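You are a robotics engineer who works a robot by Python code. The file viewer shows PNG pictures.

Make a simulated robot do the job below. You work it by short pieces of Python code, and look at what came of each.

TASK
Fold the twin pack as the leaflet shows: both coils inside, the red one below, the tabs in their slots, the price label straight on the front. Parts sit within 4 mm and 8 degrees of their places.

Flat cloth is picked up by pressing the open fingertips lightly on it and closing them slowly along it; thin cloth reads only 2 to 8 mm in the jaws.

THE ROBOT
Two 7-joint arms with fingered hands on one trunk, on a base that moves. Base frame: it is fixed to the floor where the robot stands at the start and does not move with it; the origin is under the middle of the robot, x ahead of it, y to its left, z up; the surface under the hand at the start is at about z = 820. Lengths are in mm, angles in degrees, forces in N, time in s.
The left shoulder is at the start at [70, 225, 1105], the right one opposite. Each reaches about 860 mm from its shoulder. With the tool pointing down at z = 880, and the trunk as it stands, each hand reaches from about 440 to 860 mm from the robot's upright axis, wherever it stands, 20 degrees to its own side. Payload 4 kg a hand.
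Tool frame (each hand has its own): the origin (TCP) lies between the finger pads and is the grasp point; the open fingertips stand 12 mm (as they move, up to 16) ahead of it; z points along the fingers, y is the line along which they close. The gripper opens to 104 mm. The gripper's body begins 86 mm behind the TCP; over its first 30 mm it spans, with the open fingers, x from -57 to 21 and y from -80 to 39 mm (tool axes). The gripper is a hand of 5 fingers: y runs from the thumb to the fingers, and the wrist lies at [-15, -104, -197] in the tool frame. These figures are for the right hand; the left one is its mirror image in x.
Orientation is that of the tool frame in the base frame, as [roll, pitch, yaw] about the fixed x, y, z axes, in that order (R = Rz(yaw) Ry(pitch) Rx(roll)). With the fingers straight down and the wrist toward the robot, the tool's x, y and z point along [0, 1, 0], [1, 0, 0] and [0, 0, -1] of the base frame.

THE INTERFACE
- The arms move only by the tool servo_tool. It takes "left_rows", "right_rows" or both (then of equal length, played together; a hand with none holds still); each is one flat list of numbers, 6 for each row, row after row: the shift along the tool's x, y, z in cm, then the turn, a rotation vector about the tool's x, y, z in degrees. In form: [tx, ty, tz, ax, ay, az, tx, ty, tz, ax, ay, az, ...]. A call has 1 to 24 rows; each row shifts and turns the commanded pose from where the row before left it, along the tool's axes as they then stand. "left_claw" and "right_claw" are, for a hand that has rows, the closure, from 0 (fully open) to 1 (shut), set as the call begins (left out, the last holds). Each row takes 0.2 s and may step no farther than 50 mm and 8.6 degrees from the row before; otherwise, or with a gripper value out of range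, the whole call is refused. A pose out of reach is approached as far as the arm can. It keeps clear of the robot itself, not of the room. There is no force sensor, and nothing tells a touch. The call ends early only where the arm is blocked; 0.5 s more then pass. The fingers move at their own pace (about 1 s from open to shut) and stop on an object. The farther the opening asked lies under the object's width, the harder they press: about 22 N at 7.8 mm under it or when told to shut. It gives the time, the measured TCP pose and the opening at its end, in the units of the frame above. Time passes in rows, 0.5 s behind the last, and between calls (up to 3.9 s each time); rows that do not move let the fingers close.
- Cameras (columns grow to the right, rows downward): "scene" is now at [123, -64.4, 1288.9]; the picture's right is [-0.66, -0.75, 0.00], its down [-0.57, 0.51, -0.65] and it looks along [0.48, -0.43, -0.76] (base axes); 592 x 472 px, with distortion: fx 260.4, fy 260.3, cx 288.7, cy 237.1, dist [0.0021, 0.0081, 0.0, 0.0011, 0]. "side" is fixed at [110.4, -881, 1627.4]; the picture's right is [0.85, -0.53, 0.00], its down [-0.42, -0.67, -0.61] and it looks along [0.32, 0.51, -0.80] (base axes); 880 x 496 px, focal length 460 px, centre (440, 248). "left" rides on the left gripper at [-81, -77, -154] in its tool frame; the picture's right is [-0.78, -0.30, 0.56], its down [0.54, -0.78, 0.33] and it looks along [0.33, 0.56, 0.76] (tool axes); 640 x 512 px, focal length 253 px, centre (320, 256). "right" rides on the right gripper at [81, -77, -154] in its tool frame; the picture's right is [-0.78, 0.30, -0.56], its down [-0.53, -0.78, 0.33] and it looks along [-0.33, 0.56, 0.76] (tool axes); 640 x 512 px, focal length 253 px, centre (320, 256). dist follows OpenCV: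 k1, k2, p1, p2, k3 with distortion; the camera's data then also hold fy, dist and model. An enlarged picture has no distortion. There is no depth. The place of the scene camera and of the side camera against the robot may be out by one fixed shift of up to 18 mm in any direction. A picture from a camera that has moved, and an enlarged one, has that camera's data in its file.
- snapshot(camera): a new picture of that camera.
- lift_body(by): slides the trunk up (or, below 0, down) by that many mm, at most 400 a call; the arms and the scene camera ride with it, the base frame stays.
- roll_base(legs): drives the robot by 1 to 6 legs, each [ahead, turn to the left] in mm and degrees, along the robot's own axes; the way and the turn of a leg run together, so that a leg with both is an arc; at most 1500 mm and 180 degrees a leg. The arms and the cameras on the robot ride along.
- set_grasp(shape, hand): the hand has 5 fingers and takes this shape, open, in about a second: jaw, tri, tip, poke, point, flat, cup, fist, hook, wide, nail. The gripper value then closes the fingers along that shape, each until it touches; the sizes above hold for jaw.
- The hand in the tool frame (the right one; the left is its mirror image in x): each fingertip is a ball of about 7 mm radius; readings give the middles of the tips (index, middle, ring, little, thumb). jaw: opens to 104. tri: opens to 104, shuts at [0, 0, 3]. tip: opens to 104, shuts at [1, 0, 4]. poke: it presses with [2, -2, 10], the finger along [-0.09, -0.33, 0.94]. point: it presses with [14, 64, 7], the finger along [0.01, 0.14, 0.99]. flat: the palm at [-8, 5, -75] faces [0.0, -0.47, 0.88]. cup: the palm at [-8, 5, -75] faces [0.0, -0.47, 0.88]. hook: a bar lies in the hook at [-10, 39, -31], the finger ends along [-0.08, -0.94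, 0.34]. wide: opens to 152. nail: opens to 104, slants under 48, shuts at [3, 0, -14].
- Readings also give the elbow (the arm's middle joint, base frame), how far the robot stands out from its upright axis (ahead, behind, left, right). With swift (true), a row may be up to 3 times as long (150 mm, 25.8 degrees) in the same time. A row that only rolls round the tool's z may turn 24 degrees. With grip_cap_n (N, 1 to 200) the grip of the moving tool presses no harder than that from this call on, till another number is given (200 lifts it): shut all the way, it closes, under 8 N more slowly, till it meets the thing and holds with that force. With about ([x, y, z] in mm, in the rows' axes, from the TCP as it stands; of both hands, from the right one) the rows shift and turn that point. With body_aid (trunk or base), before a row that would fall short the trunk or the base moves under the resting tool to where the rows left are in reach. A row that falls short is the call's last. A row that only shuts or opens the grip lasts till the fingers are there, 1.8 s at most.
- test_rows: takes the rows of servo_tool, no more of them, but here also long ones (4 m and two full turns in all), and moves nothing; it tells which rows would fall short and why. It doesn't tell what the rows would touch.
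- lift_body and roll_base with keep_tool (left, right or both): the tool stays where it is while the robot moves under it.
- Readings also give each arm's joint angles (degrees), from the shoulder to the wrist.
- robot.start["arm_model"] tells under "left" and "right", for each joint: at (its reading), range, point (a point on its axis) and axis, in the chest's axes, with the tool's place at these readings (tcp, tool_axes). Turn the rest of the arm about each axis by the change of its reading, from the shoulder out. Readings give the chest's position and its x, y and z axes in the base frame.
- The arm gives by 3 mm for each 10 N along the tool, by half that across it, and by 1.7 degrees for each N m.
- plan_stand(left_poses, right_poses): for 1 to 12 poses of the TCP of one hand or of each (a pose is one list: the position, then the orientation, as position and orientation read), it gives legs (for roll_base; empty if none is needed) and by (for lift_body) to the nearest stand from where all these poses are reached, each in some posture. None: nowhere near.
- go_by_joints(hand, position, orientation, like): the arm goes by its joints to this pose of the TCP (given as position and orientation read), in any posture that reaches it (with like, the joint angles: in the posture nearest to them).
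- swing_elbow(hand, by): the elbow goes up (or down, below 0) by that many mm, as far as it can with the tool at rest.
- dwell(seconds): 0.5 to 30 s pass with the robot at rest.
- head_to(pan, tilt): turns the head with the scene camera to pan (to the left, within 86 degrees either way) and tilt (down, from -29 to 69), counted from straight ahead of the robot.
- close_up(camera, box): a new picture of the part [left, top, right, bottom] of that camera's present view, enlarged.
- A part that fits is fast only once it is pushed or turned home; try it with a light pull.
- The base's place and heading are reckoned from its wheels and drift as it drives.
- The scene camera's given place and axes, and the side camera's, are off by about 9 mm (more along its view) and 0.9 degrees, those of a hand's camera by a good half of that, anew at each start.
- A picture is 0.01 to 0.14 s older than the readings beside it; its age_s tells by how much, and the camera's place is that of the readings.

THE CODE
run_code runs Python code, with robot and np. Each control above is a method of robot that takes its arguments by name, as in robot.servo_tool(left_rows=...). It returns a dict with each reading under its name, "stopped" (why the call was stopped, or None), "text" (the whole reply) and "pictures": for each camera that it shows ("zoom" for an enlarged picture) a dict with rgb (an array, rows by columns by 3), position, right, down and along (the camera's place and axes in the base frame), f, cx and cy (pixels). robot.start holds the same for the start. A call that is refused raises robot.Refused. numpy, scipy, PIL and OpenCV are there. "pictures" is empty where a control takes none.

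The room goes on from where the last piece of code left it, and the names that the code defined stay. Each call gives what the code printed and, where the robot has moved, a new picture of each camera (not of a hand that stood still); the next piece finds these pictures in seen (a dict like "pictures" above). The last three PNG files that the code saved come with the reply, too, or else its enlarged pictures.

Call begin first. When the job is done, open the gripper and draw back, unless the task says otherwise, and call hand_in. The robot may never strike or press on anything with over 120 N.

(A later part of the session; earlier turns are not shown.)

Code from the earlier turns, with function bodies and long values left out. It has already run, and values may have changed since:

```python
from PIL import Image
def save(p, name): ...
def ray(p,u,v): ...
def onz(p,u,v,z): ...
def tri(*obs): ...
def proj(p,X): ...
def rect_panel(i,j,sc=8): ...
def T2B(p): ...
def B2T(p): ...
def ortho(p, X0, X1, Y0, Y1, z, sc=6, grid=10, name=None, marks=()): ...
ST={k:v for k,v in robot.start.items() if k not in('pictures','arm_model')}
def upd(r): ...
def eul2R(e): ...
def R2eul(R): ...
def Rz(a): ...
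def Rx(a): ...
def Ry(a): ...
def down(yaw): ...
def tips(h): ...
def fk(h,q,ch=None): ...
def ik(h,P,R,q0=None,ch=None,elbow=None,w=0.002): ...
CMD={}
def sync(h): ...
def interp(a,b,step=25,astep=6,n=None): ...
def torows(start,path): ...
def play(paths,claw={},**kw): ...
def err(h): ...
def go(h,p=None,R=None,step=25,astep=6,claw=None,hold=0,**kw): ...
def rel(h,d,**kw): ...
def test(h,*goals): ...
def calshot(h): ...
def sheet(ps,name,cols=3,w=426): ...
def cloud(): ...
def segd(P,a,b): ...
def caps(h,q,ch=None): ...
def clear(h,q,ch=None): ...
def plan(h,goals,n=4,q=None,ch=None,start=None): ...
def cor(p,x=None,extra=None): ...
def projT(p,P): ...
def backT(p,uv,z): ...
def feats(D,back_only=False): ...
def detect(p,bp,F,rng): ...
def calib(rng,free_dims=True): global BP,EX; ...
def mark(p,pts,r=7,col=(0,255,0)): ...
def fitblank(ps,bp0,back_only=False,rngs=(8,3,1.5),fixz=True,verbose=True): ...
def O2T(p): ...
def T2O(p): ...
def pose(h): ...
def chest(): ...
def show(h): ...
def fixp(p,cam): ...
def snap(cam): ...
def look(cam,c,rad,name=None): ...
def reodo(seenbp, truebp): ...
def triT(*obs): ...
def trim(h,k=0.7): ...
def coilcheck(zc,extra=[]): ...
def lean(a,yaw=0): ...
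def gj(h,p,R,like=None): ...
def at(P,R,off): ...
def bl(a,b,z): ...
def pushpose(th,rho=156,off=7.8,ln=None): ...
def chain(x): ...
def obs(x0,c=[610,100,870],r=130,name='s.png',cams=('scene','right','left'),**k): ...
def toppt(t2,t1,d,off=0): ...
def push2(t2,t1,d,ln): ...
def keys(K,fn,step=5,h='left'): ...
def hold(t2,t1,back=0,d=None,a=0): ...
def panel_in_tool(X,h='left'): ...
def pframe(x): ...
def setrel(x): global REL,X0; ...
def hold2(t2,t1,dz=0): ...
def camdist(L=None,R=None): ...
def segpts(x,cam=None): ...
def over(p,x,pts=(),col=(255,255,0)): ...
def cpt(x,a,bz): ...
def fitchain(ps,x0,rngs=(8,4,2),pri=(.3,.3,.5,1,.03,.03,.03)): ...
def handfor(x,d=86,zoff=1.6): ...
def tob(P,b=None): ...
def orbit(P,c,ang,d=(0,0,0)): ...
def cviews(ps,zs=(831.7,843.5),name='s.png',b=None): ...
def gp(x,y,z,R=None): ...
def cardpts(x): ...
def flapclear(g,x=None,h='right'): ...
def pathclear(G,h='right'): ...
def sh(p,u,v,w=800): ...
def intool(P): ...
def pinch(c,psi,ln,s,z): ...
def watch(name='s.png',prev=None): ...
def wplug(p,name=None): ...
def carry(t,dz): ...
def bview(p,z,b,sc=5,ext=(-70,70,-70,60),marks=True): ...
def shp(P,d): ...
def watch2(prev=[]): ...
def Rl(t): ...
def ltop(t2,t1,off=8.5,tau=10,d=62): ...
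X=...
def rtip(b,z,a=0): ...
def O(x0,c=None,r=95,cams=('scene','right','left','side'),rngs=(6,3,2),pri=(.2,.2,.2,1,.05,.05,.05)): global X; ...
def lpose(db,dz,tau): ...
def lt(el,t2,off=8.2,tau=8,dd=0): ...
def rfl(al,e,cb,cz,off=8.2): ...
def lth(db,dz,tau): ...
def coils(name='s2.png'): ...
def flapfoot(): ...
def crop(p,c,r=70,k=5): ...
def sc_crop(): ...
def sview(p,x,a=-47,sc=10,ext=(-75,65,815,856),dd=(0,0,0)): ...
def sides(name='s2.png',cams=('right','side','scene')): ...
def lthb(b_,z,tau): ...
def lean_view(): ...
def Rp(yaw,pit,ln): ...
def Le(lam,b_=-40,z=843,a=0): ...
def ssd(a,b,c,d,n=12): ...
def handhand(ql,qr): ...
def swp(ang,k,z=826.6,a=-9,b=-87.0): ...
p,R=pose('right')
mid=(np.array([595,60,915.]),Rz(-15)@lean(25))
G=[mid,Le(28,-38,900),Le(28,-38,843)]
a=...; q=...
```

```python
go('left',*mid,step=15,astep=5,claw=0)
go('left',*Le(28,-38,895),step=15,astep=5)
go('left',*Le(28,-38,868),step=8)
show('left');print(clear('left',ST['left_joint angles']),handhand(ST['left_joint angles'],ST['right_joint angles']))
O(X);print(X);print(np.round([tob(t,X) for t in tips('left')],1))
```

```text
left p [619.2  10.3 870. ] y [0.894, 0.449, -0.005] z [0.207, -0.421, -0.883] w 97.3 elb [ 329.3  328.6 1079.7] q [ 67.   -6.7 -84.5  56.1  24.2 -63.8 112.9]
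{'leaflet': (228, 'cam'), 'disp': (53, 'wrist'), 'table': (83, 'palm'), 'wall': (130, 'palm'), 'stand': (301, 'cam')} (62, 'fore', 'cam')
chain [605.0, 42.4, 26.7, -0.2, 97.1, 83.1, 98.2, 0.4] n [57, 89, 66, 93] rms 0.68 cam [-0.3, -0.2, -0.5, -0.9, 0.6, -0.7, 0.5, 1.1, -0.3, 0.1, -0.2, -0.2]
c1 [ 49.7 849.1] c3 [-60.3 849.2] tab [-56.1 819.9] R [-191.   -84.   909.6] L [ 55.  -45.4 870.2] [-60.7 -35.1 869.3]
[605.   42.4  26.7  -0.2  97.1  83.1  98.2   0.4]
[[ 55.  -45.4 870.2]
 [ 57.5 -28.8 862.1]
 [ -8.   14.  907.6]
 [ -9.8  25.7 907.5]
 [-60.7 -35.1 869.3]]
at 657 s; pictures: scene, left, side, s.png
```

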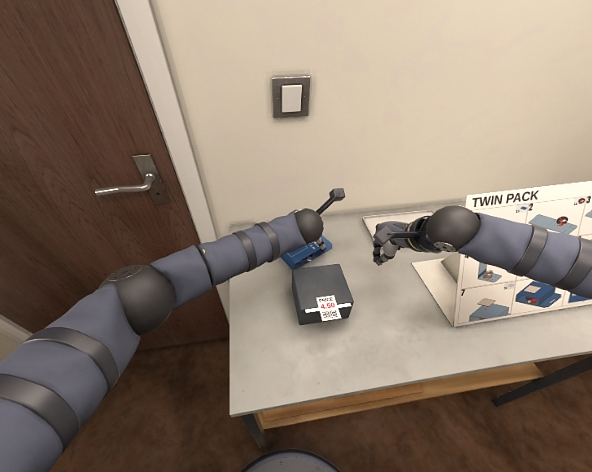

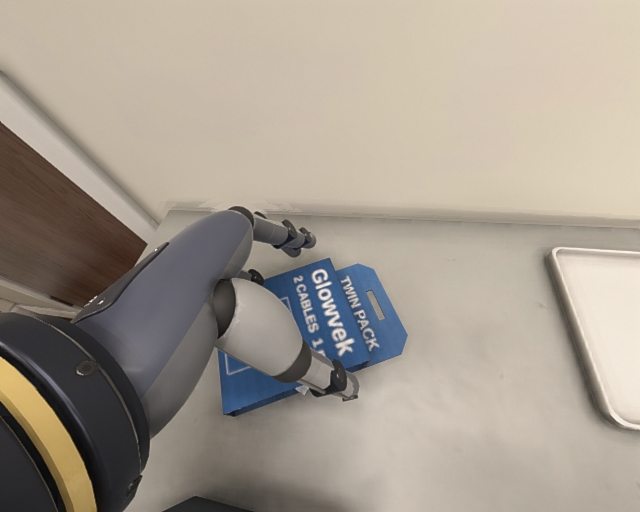

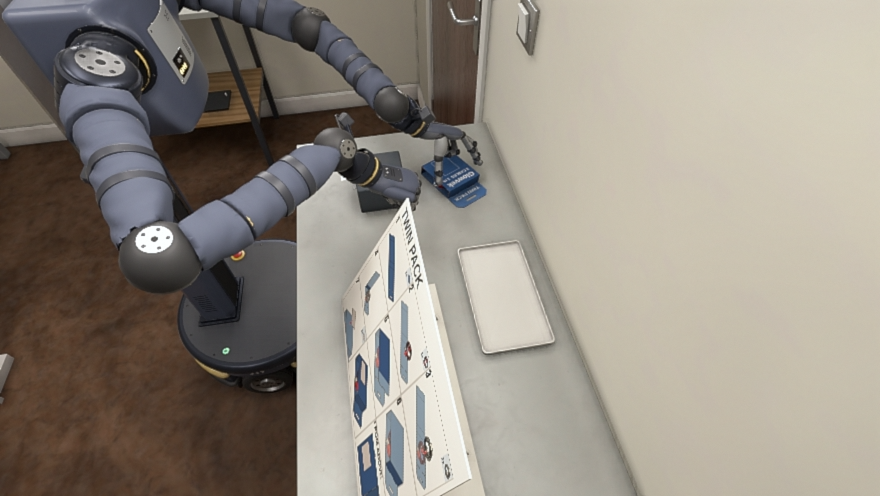

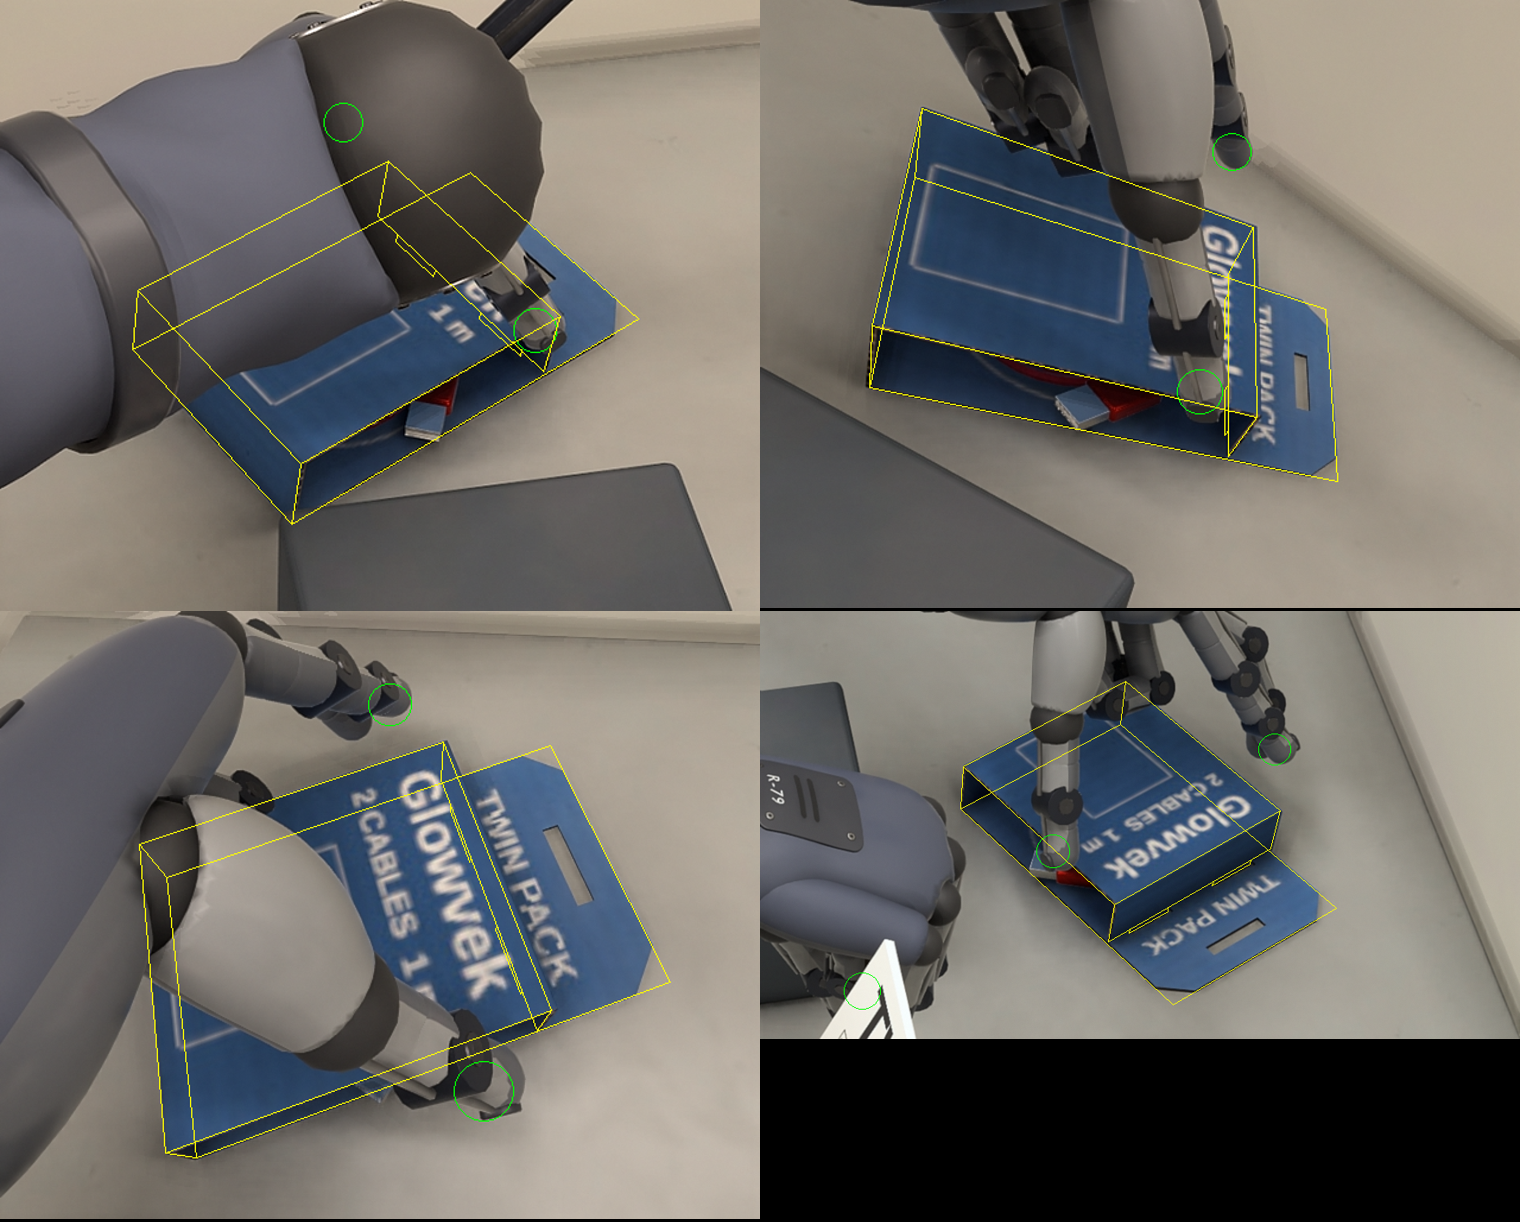

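```python
go('left',*Le(28,-38,862,2.6),step=3)
go('left',*Le(28,-38,852,2.6),step=2.5)
print(err('left'),ST['left_gripper_width'])
O(X);print(X);print(np.round([tob(t,X) for t in tips('left')],1))
ims=[mark(look(c,bl(s*50,-38,850),35),tips('left')[[0,1,4]]) if 0 else Image.fromarray(look(c,bl(s*50,-38,850),35)['rgb'].astype(np.uint8)) for c,s in (('left',1),('side',1),('left',-1),('side',-1))]
sheet(ims,'s2.png',2,700)
```

```text
(array([-0.9, -0.4, -0.9]), array([-0.1,  0.2, -0. ])) 97.3
chain [605.0, 42.4, 26.7, -0.3, 97.4, 82.7, 99.0, 0.3] n [54, 92, 67, 89] rms 0.68 cam [-0.3, -0.0, -0.5, -1.0, 0.5, -0.6, 0.3, 0.9, -0.1, 0.1, -0.2, -0.2]
c1 [ 49.6 849. ] c3 [-60.4 849.2] tab [-55.8 820. ] R [-191.   -83.9  909.5] L [ 58.6 -46.9 854.4] [-57.1 -36.4 853.5]
[605.   42.4  26.7  -0.3  97.4  82.7  99.    0.3]
[[ 58.6 -46.9 854.4]
 [ 60.8 -29.7 846.3]
 [ -4.3  12.6 891.8]
 [ -6.   24.3 891.7]
 [-57.1 -36.4 853.5]]
at 665 s; pictures: scene, left, side, s.png, s2.png
```

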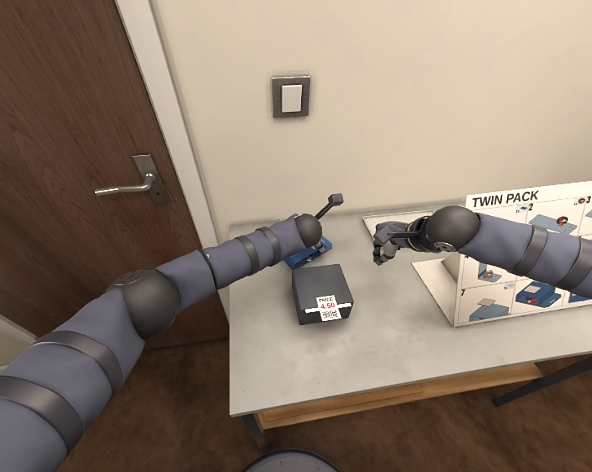

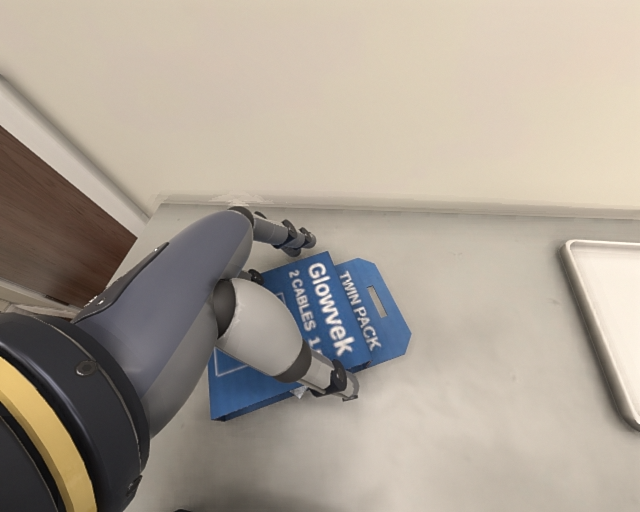

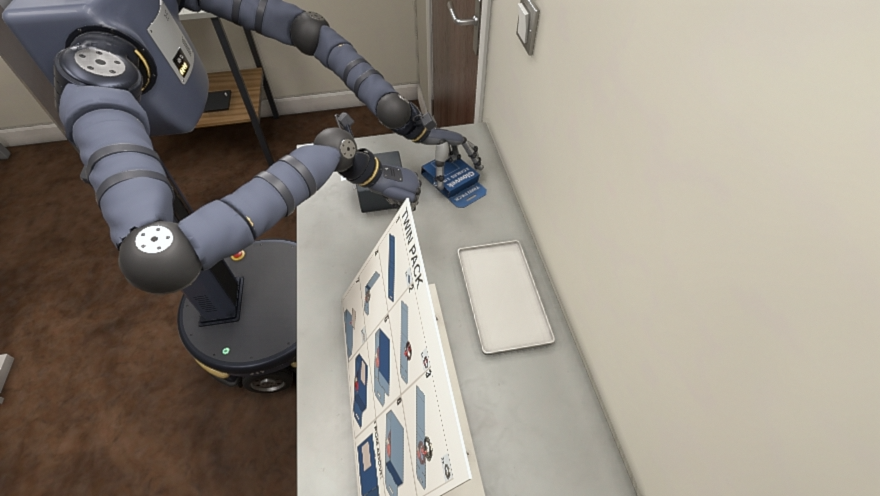

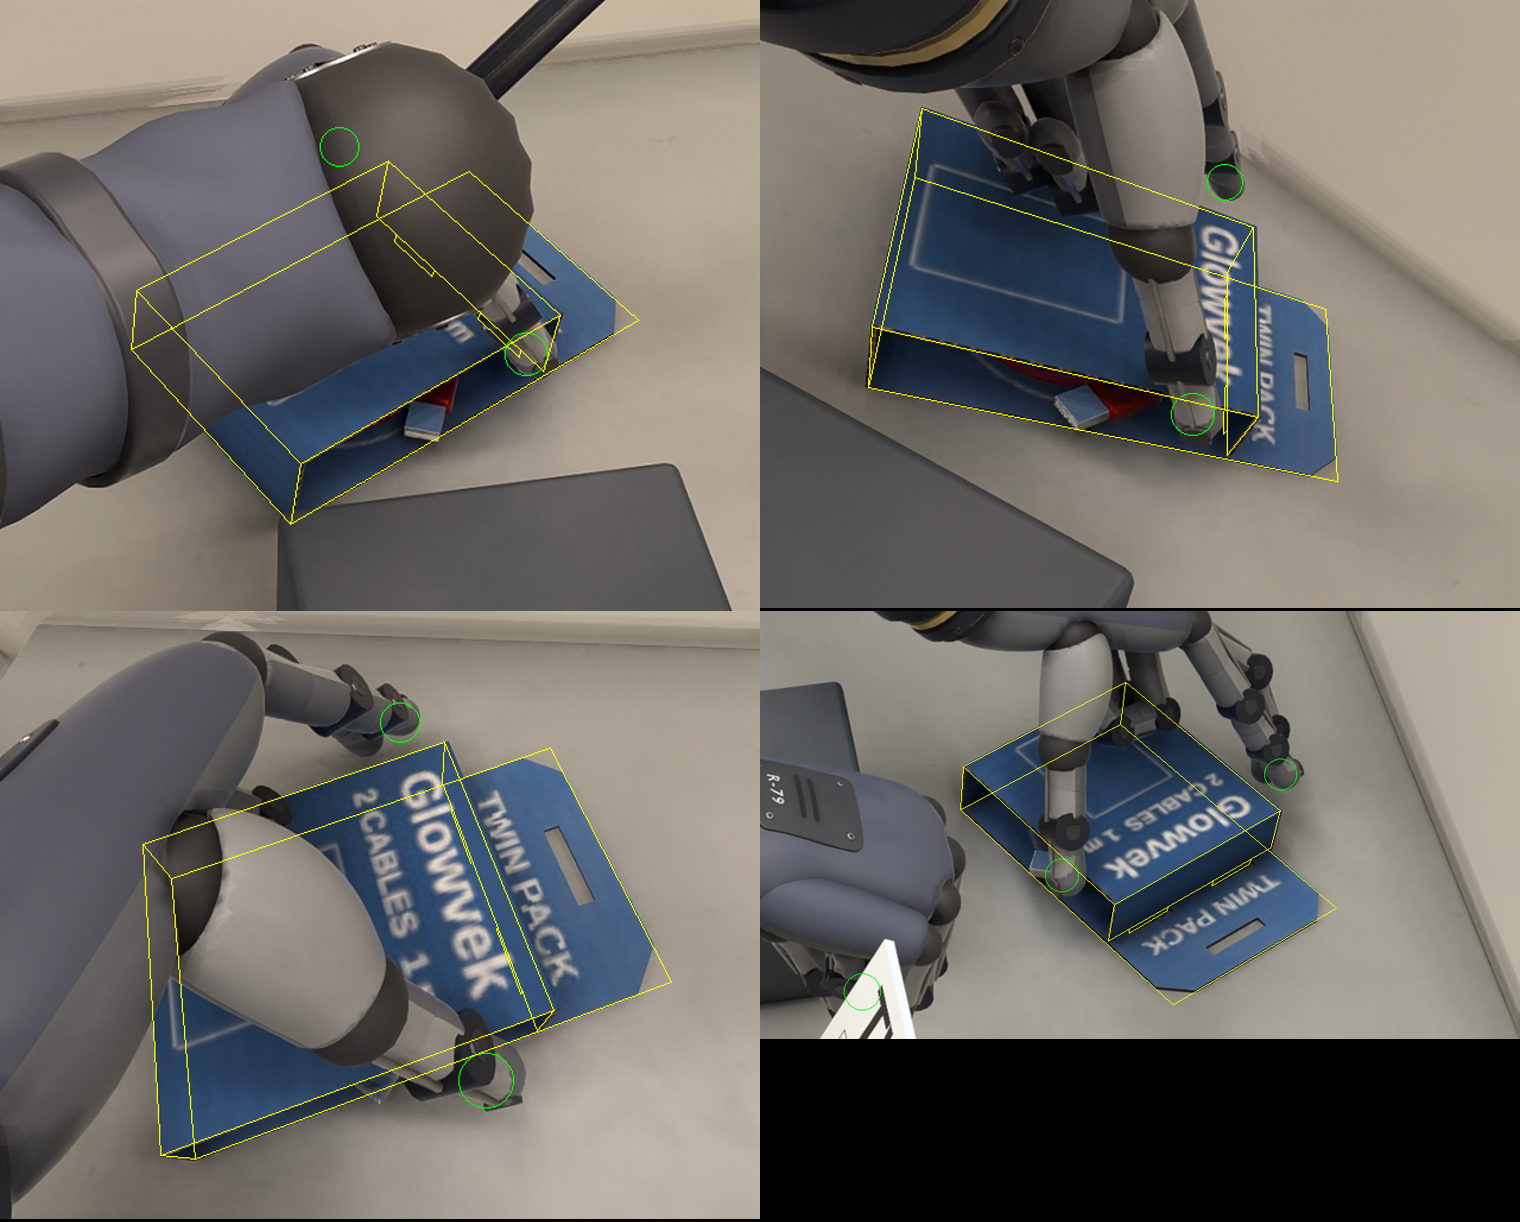

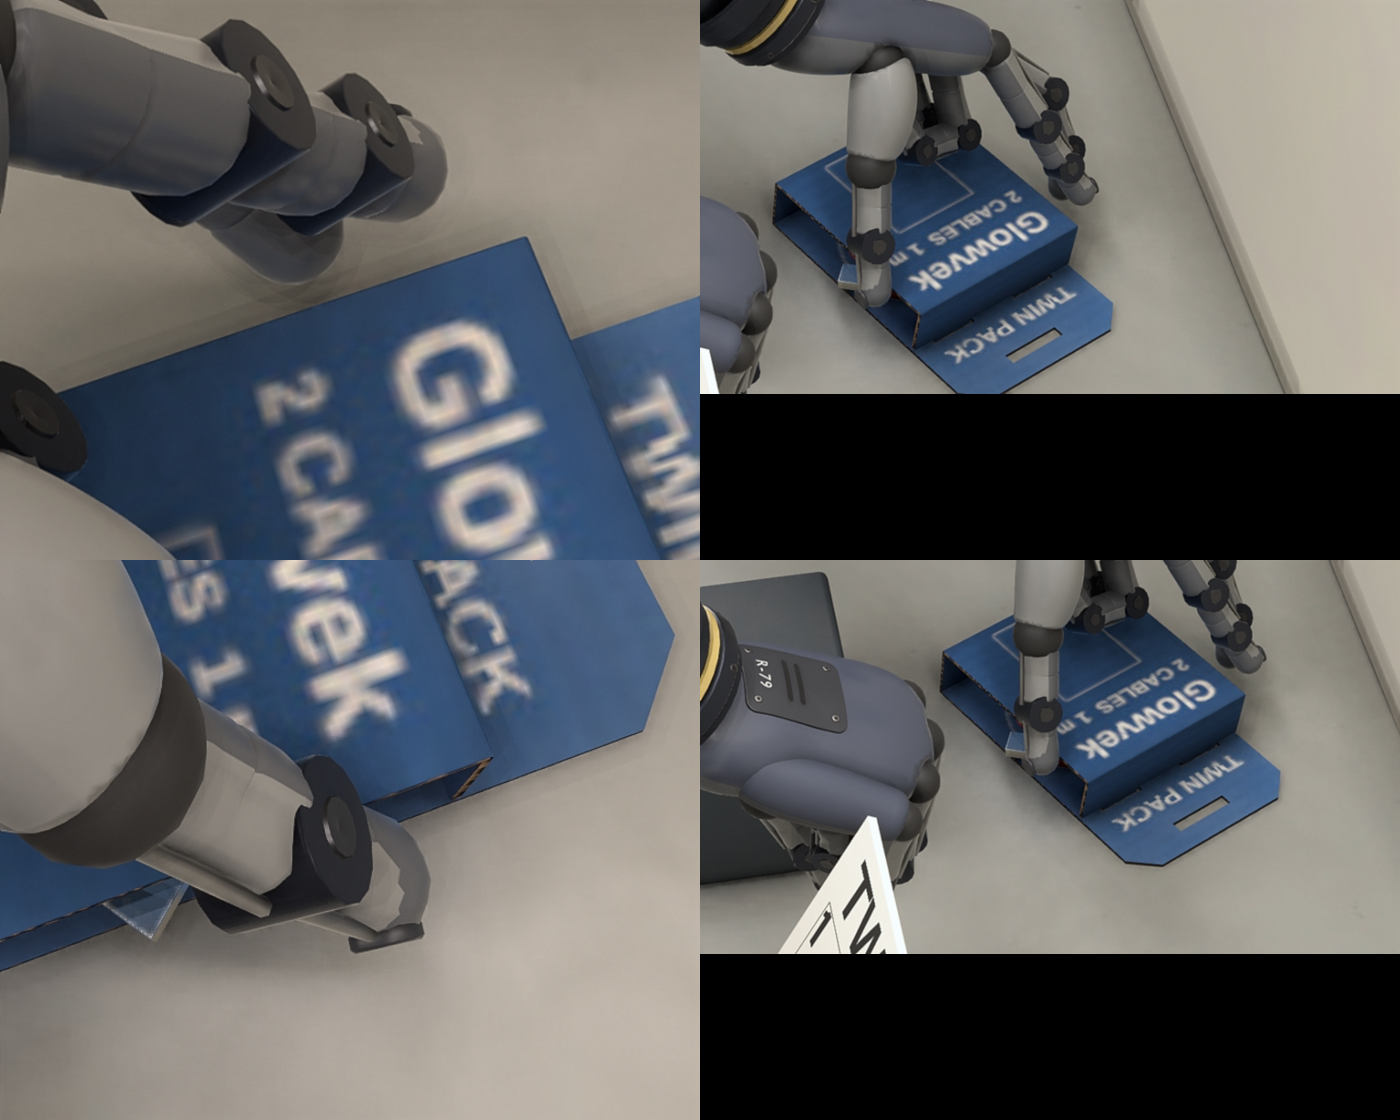

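```python
go('left',*Le(28,-38,852,1.3),step=2.5)
go('left',*Le(28,-38,844.5,1.3),step=2,hold=1)
print(err('left'),ST['left_gripper_width'],np.round([tob(t,X) for t in tips('left')[[0,1,4]]],1))
go('left',claw=0.25,hold=5,grip_cap_n=6)
print(err('left'),ST['left_gripper_width'],np.round([tob(t,X) for t in tips('left')[[0,1,4]]],1))
O(X);print(X)
ims=[Image.fromarray(look(c,bl(s*50,-38,850),35)['rgb'].astype(np.uint8)) for c,s in (('left',1),('right',-1),('left',-1),('side',-1))]
sheet(ims,'s2.png',2,700)
```

```text
(array([-0.1, -0.2, -0.3]), array([-0.1,  0.2,  0.1])) 97.3 [[ 58.1 -47.1 847.5]
 [ 59.3 -30.4 839.2]
 [-57.6 -36.8 846.6]]
(array([-0.1, -0.7, -0.2]), array([-0.1,  0.2, -0. ])) 86.5 [[ 54.8 -47.3 848.2]
 [ 50.5 -31.7 839.2]
 [-48.7 -38.5 844.6]]
chain [608.9, 44.7, 26.2, -0.3, 97.7, 82.5, 101.3, 0.4] n [54, 80, 69, 90] rms 0.69 cam [-0.1, -0.3, -0.3, -0.9, 0.5, -0.3, -0.1, 1.1, 0.4, 0.2, -0.2, -0.1]
c1 [ 49.5 848.7] c3 [-60.5 849. ] tab [-54.8 819.9] R [-194.7  -86.2  910.6] L [ 50.6 -47.2 848.2] [-53.  -39.3 844.6]
[608.9  44.7  26.2  -0.3  97.7  82.5 101.3   0.4]
at 670 s; pictures: scene, left, side, s.png, s2.png
```

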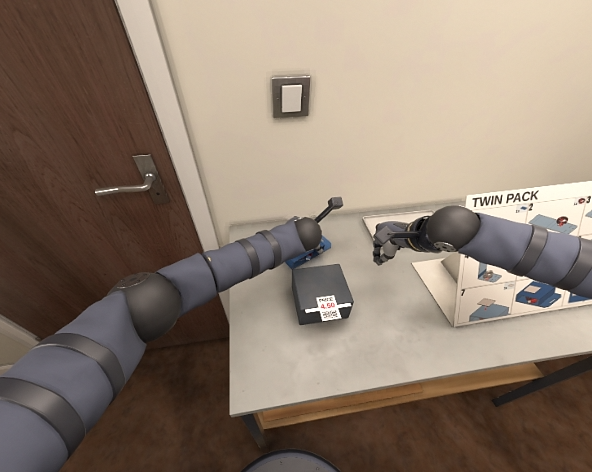

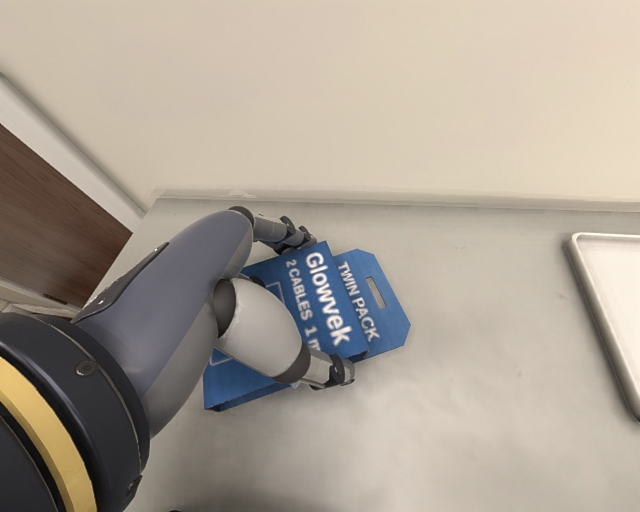

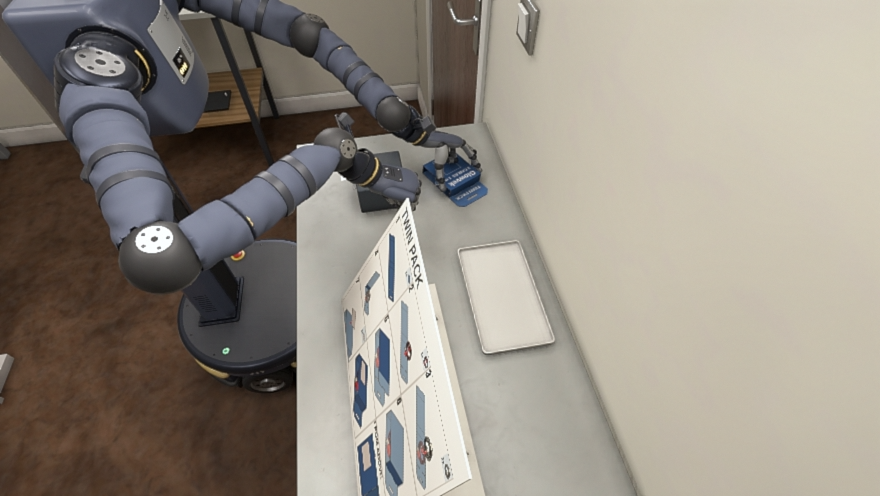

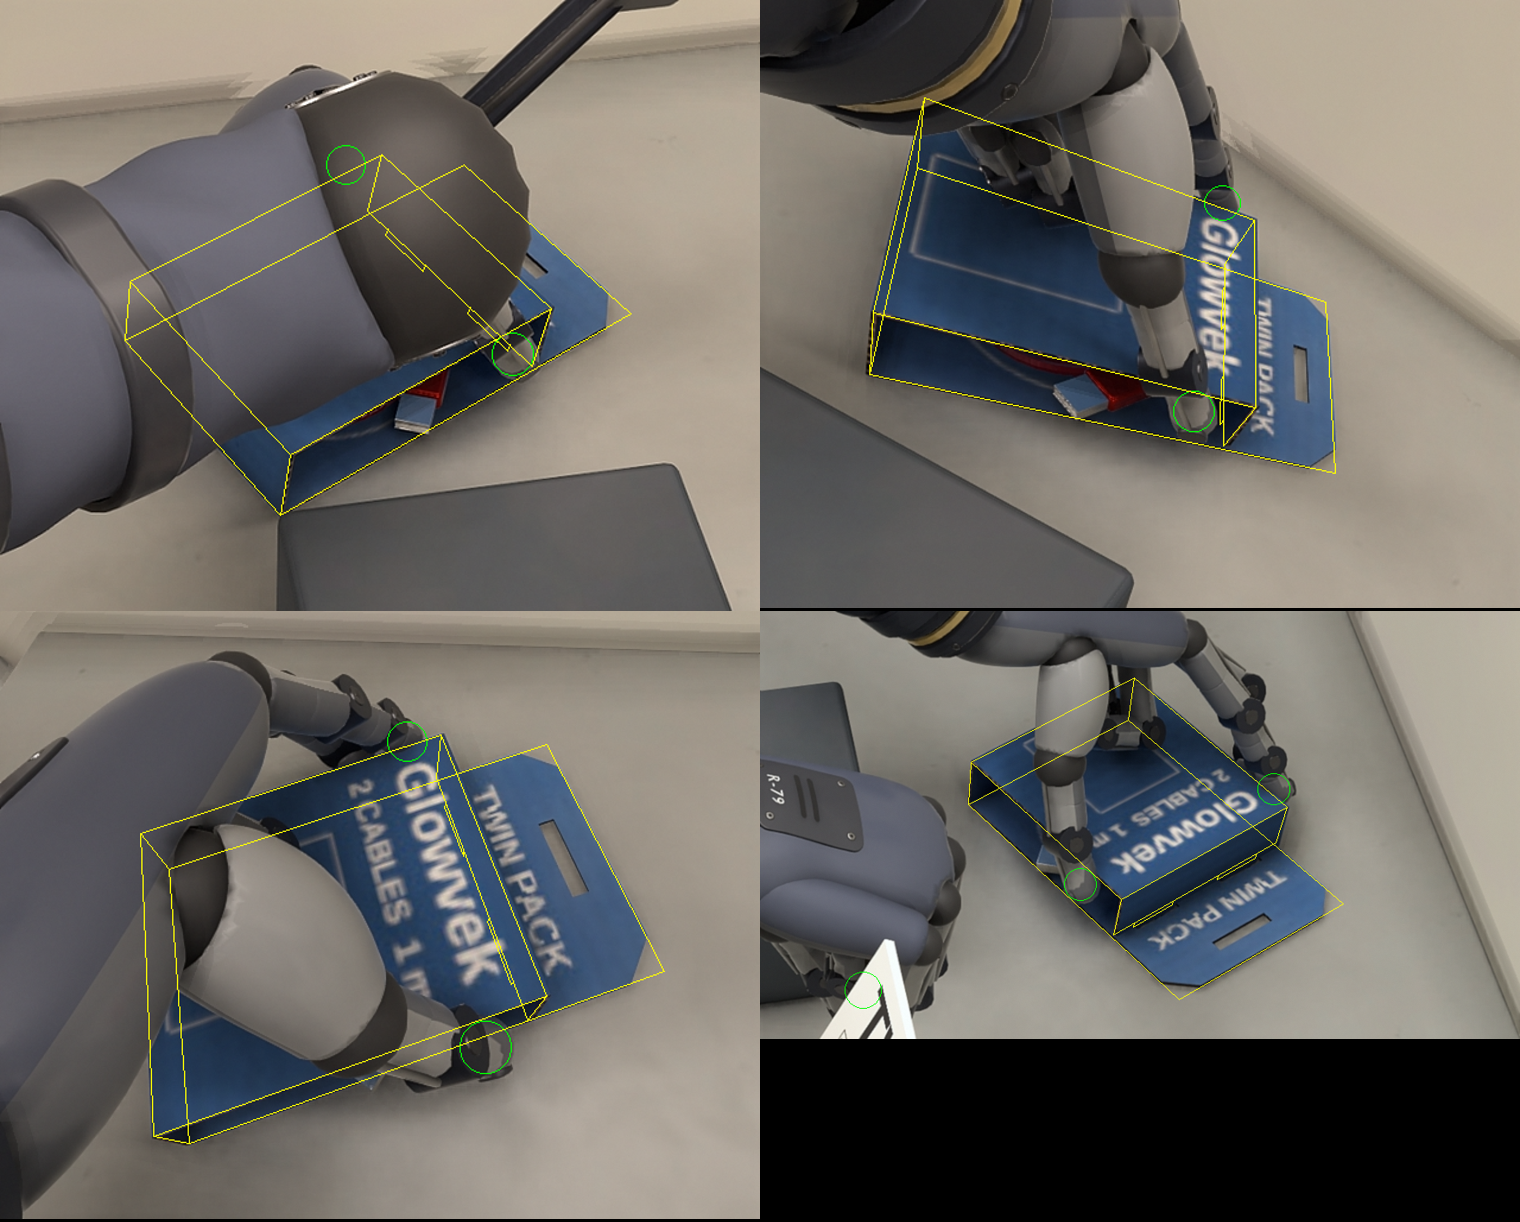

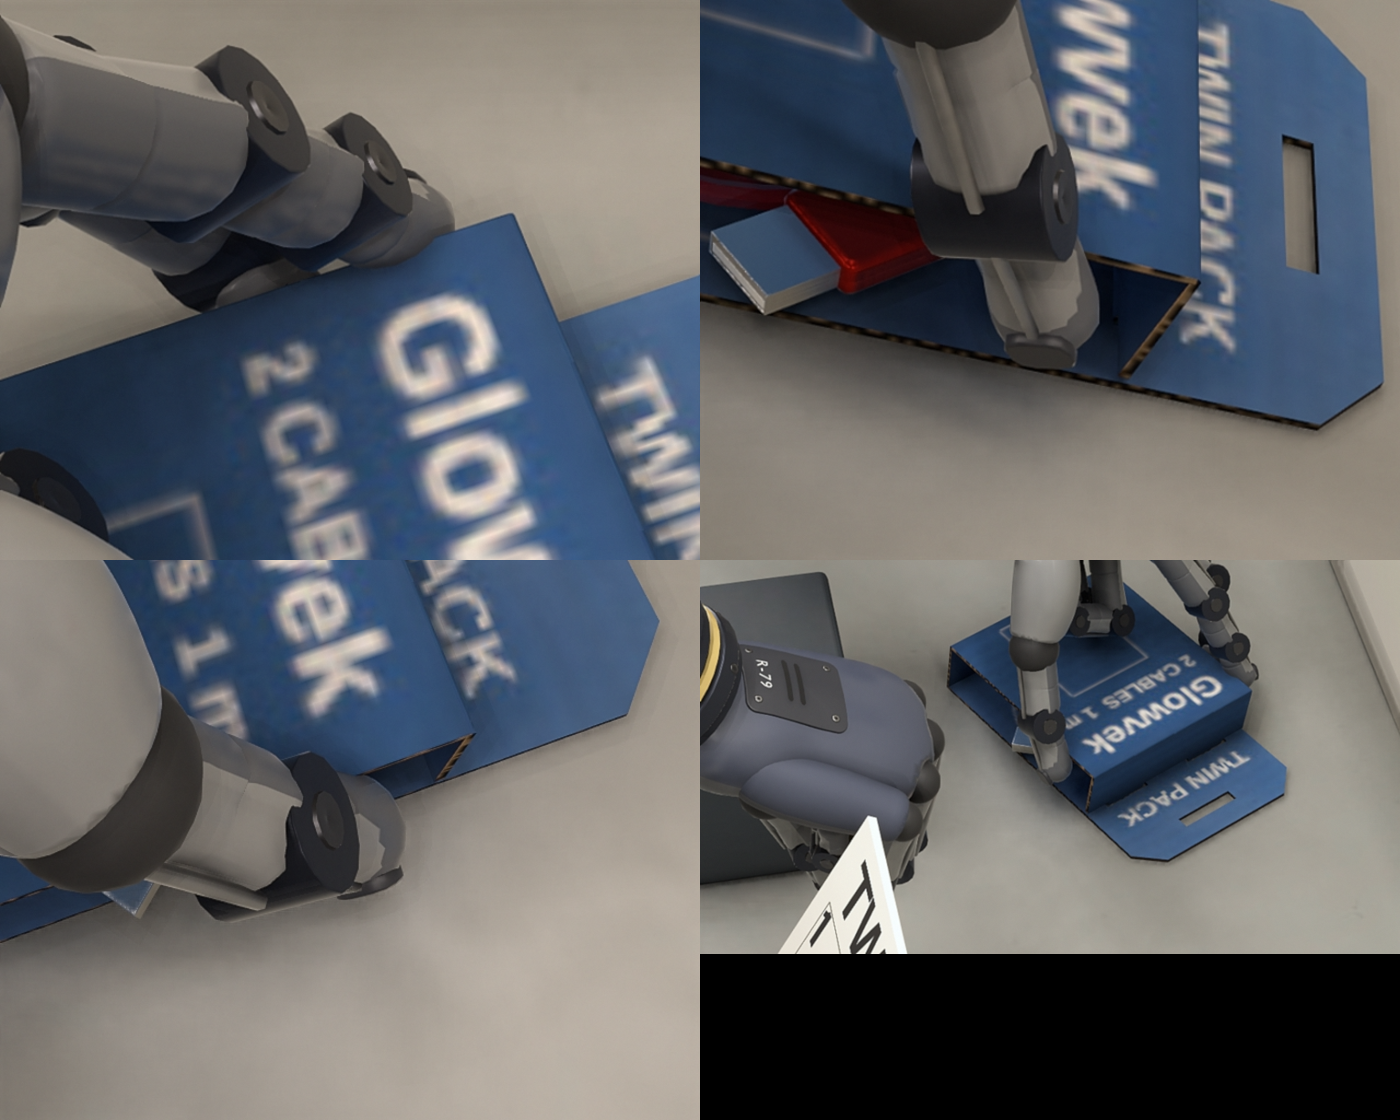

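```python
L0=CMD['left'];c=(X[0],X[1])
path=[orbit(L0,c,-20*s,(-3*s,0,0.3*min(1,4*s))) for s in (0.5-0.5*np.cos(np.linspace(0,np.pi,23)[1:]))]
plan('left',[path[-1]])
play({'left':path})
print(err('left'),ST['left_gripper_width'],clear('left',ST['left_joint angles']))
x0=X.copy();x0[2]-=20;x0[0]-=3;O(x0);print(X);print(np.round([tob(t,X) for t in tips('left')[[0,1,4]]],1));sides()
```

```text
[ 66.  -1. -87.  59.  32. -48.  94.] e 0.0 elb [ 333.  362. 1071.] {'leaflet': (235, 'cam'), 'disp': (33, 'wrist'), 'table': (60, 'palm'), 'wall': (125, 'palm'), 'stand': (289, 'cam')}
(array([-0.4, -0.8, -1.1]), array([-0.1,  0.2,  0.4])) 86.7 {'leaflet': (248, 'cam'), 'disp': (34, 'wrist'), 'table': (59, 'palm'), 'wall': (125, 'palm'), 'stand': (303, 'cam')}
chain [606.0, 45.3, 6.4, -0.4, 98.6, 81.3, 95.9, 0.3] n [74, 90, 66, 73] rms 0.7 cam [0.0, -0.4, -0.3, -1.0, 0.3, -0.1, -0.3, 1.3, 0.0, 0.2, -0.2, -0.2]
c1 [ 49.  848.6] c3 [-61.  849.4] tab [-58.1 819.9] R [-151.1 -148.1  910.5] L [ 50.5 -46.3 847.5] [-55.  -39.6 844.1]
[606.   45.3   6.4  -0.4  98.6  81.3  95.9   0.3]
[[ 50.5 -46.3 847.5]
 [ 45.7 -32.2 838.7]
 [-55.  -39.6 844.1]]
at 675 s; pictures: scene, left, side, s.png, s2.png
```

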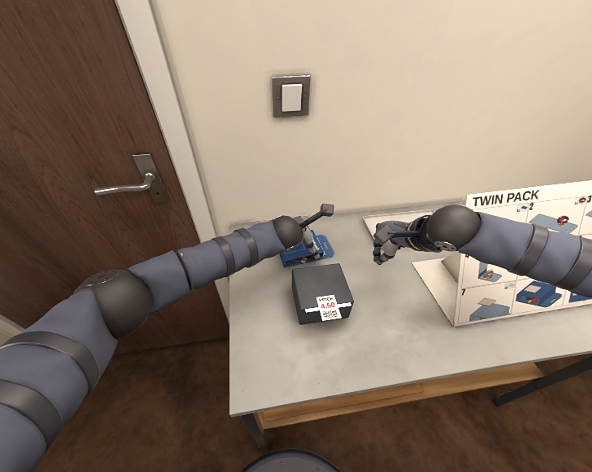

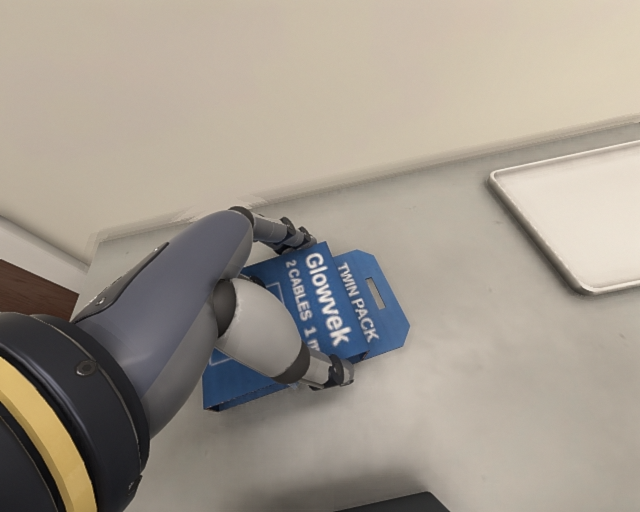

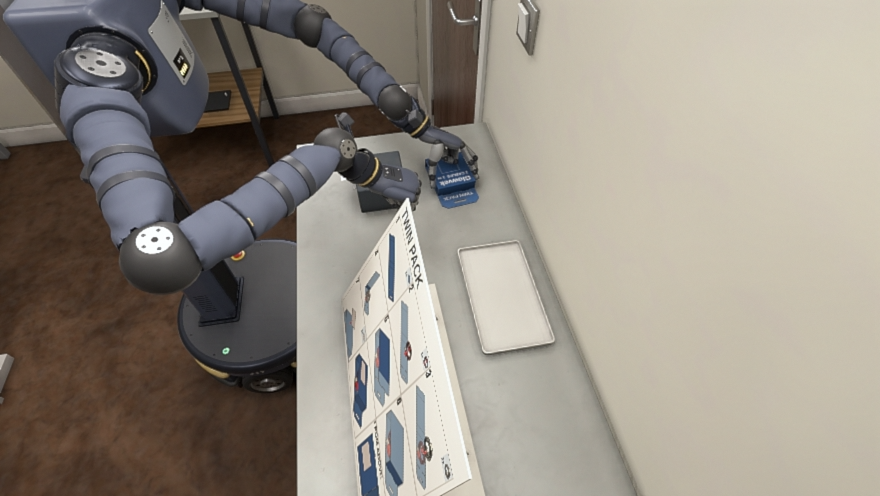

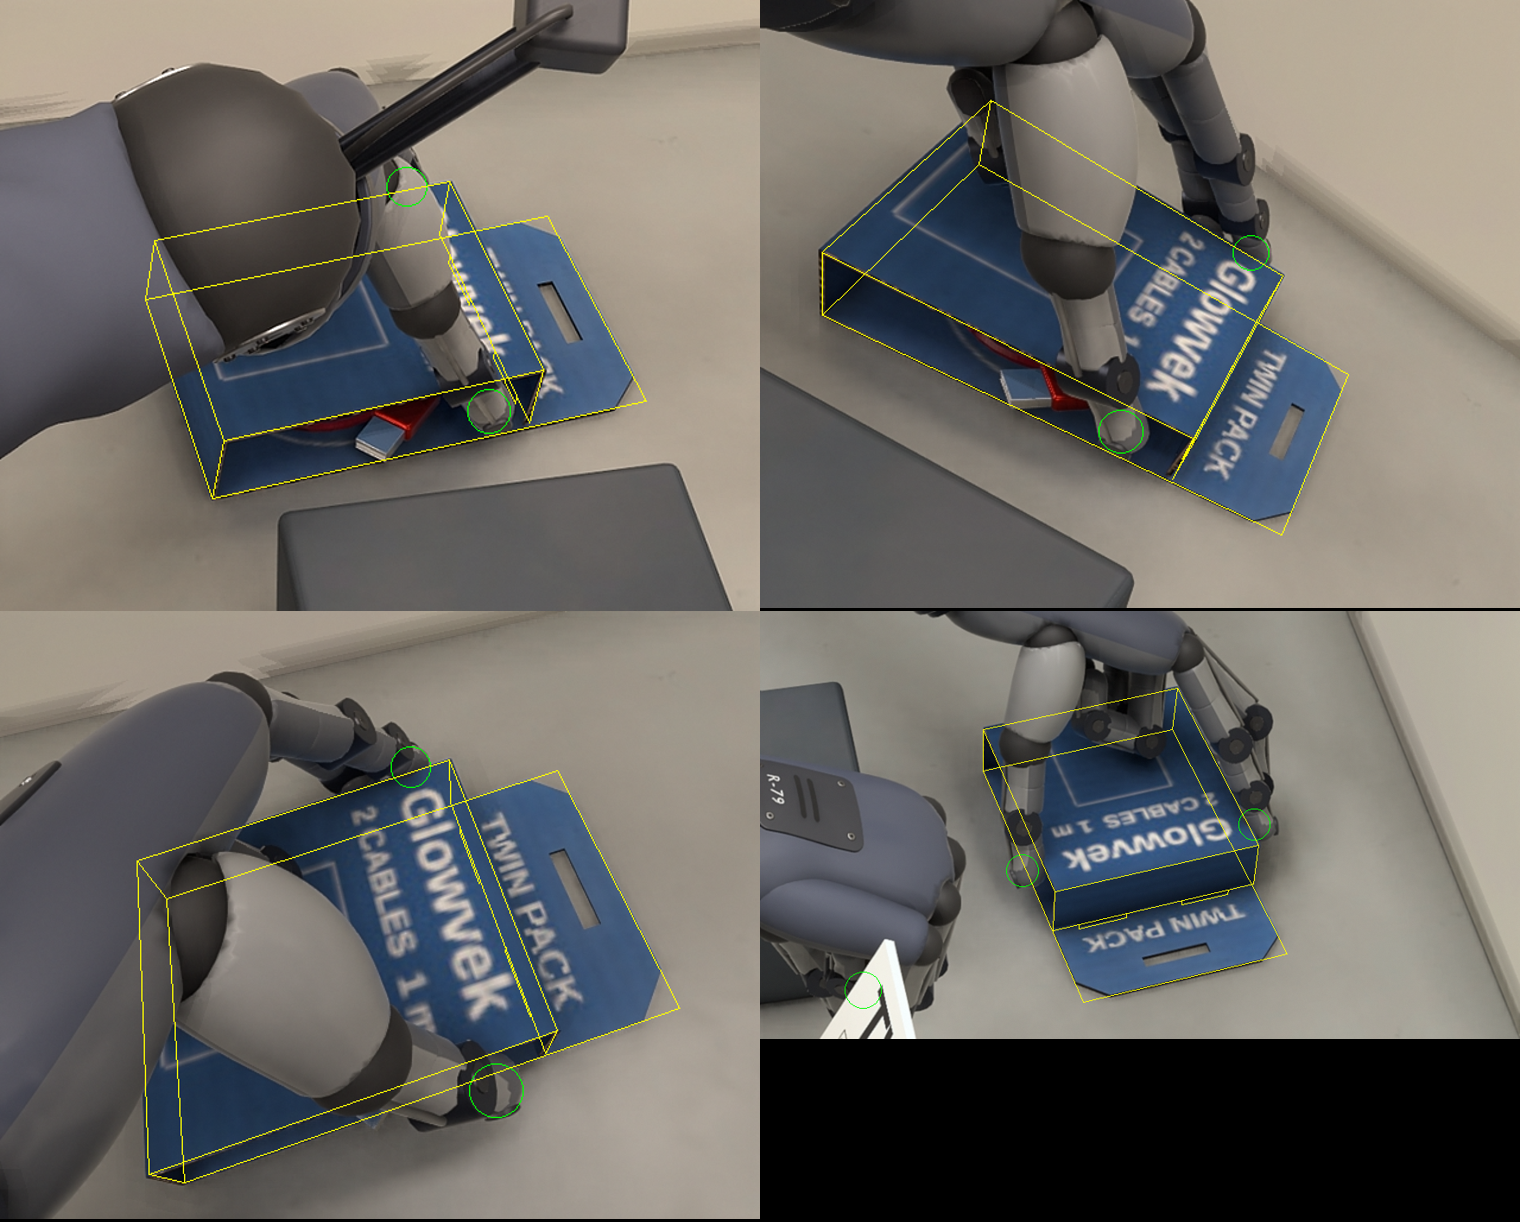

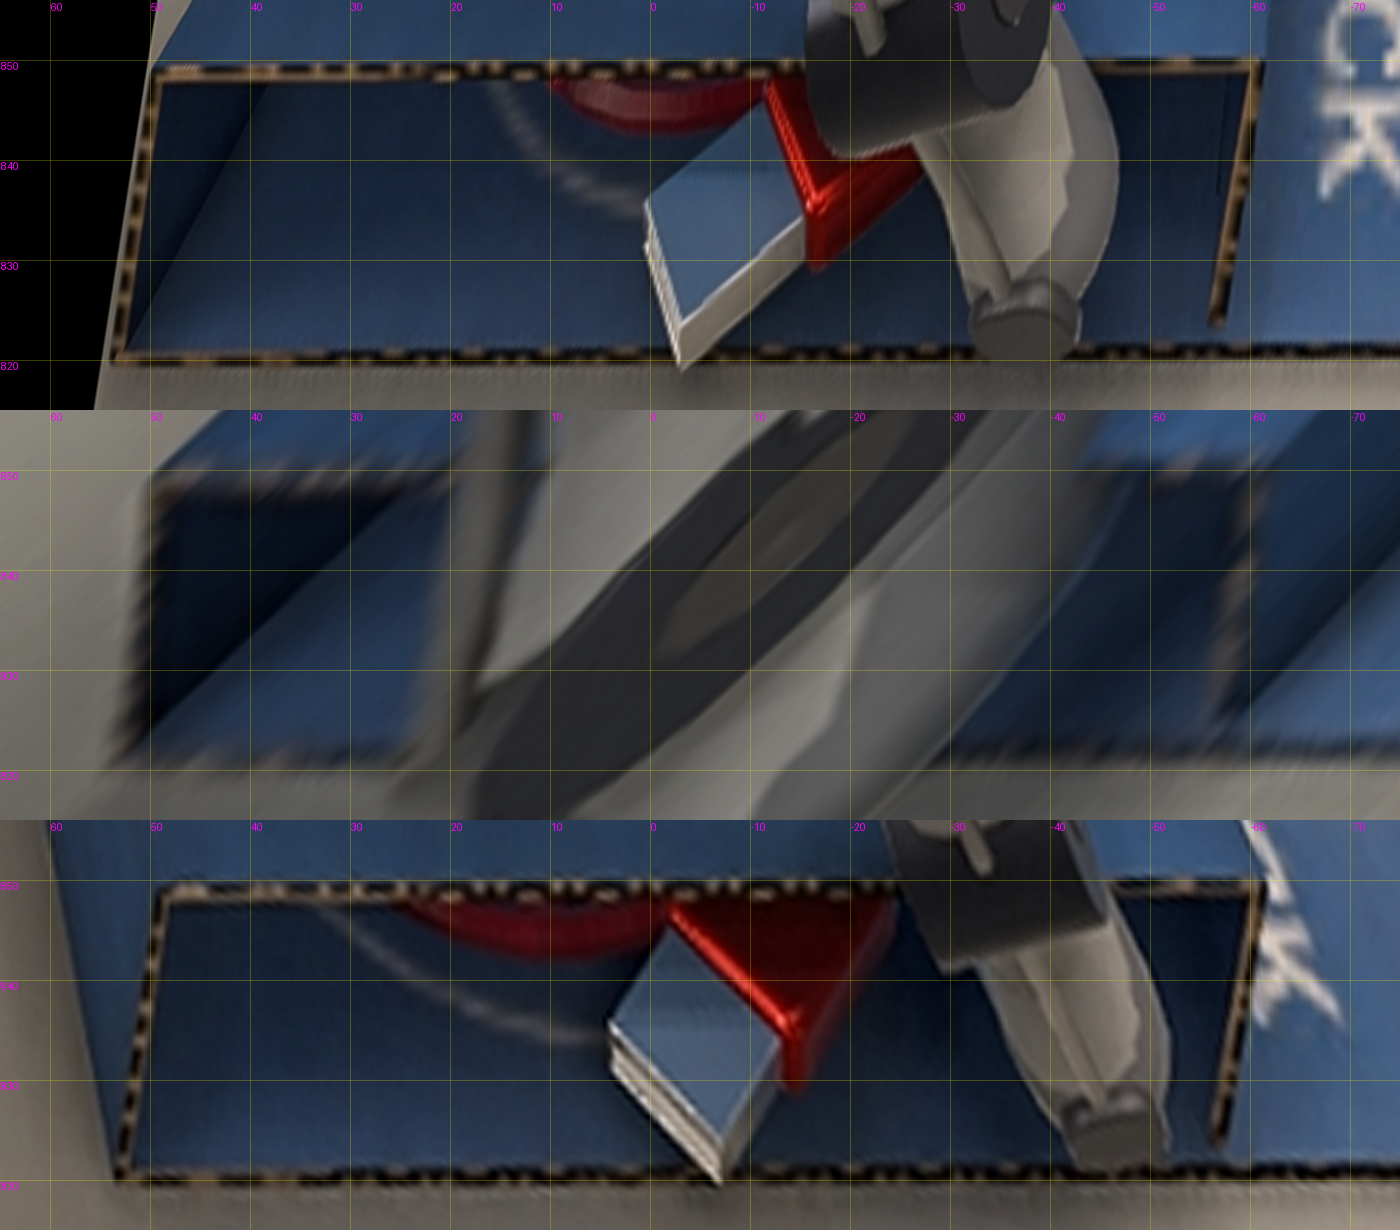

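```python
B=np.array([606,45.3,6.4,821.7])
TP=np.array([1.0,-0.5,4.0])
ql=ST['left_joint angles']
for ry in (20,28,36,44):
    for ln in (-24,-30,-36):
        R=Rz(ry)@lean(ln);g=at(bl(0,-71,828.6),R,TP)
        q,e,_=ik('right',*g,np.array([58,28,-56,44,100,-58,-27.]));c=clear('right',q)
        print(ry,ln,round(e,1),handhand(ql,q),round(camdist(None,g)),c['leaflet'],c['disp'],c['table'],np.round(q))
```

```text
20 -24 0.0 (-17, 'cam', 'cam') 47 (27, 'fore') (81, 'wrist') (47, 'palm') [ 55.  35. -59.  61.  88. -48.  -5.]
20 -30 0.0 (1, 'cam', 'cam') 64 (19, 'fore') (88, 'wrist') (41, 'palm') [ 54.  33. -57.  56.  96. -50. -11.]
20 -36 0.0 (19, 'cam', 'cam') 82 (14, 'fore') (94, 'wrist') (35, 'palm') [ 54.  31. -54.  50. 103. -53. -17.]
28 -24 0.0 (-6, 'cam', 'cam') 57 (27, 'fore') (91, 'cam') (48, 'palm') [ 57.  31. -58.  53.  95. -54. -19.]
28 -30 0.0 (11, 'cam', 'cam') 74 (23, 'fore') (97, 'cam') (41, 'palm') [ 57.  29. -55.  46. 101. -57. -24.]
28 -36 0.0 (29, 'cam', 'cam') 92 (23, 'fore') (104, 'cam') (34, 'palm') [ 58.  26. -52.  37. 106. -62. -30.]
36 -24 0.0 (4, 'cam', 'cam') 67 (33, 'fore') (94, 'cam') (48, 'palm') [ 59.  27. -57.  44.  99. -61. -32.]
36 -30 0.0 (21, 'cam', 'cam') 84 (35, 'fore') (102, 'cam') (41, 'palm') [ 61.  23. -54.  33. 103. -66. -37.]
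36 -36 0.0 (39, 'cam', 'cam') 102 (53, 'fore') (111, 'cam') (34, 'palm') [ 66.  15. -51.  11. 106. -73. -48.]
44 -24 0.0 (14, 'cam', 'cam') 77 (46, 'fore') (98, 'cam') (47, 'palm') [ 63.  22. -56.  31. 101. -68. -45.]
44 -30 2.4 (28, 'cam', 'cam') 93 (67, 'fore') (107, 'cam') (42, 'palm') [ 69.  13. -54.   7. 104. -75. -56.]
44 -36 14.0 (35, 'cam', 'cam') 111 (61, 'fore') (109, 'cam') (40, 'palm') [ 68.  14. -58.   7. 112. -76. -54.]
at 675 s; pictures: none, as the robot has not moved
```

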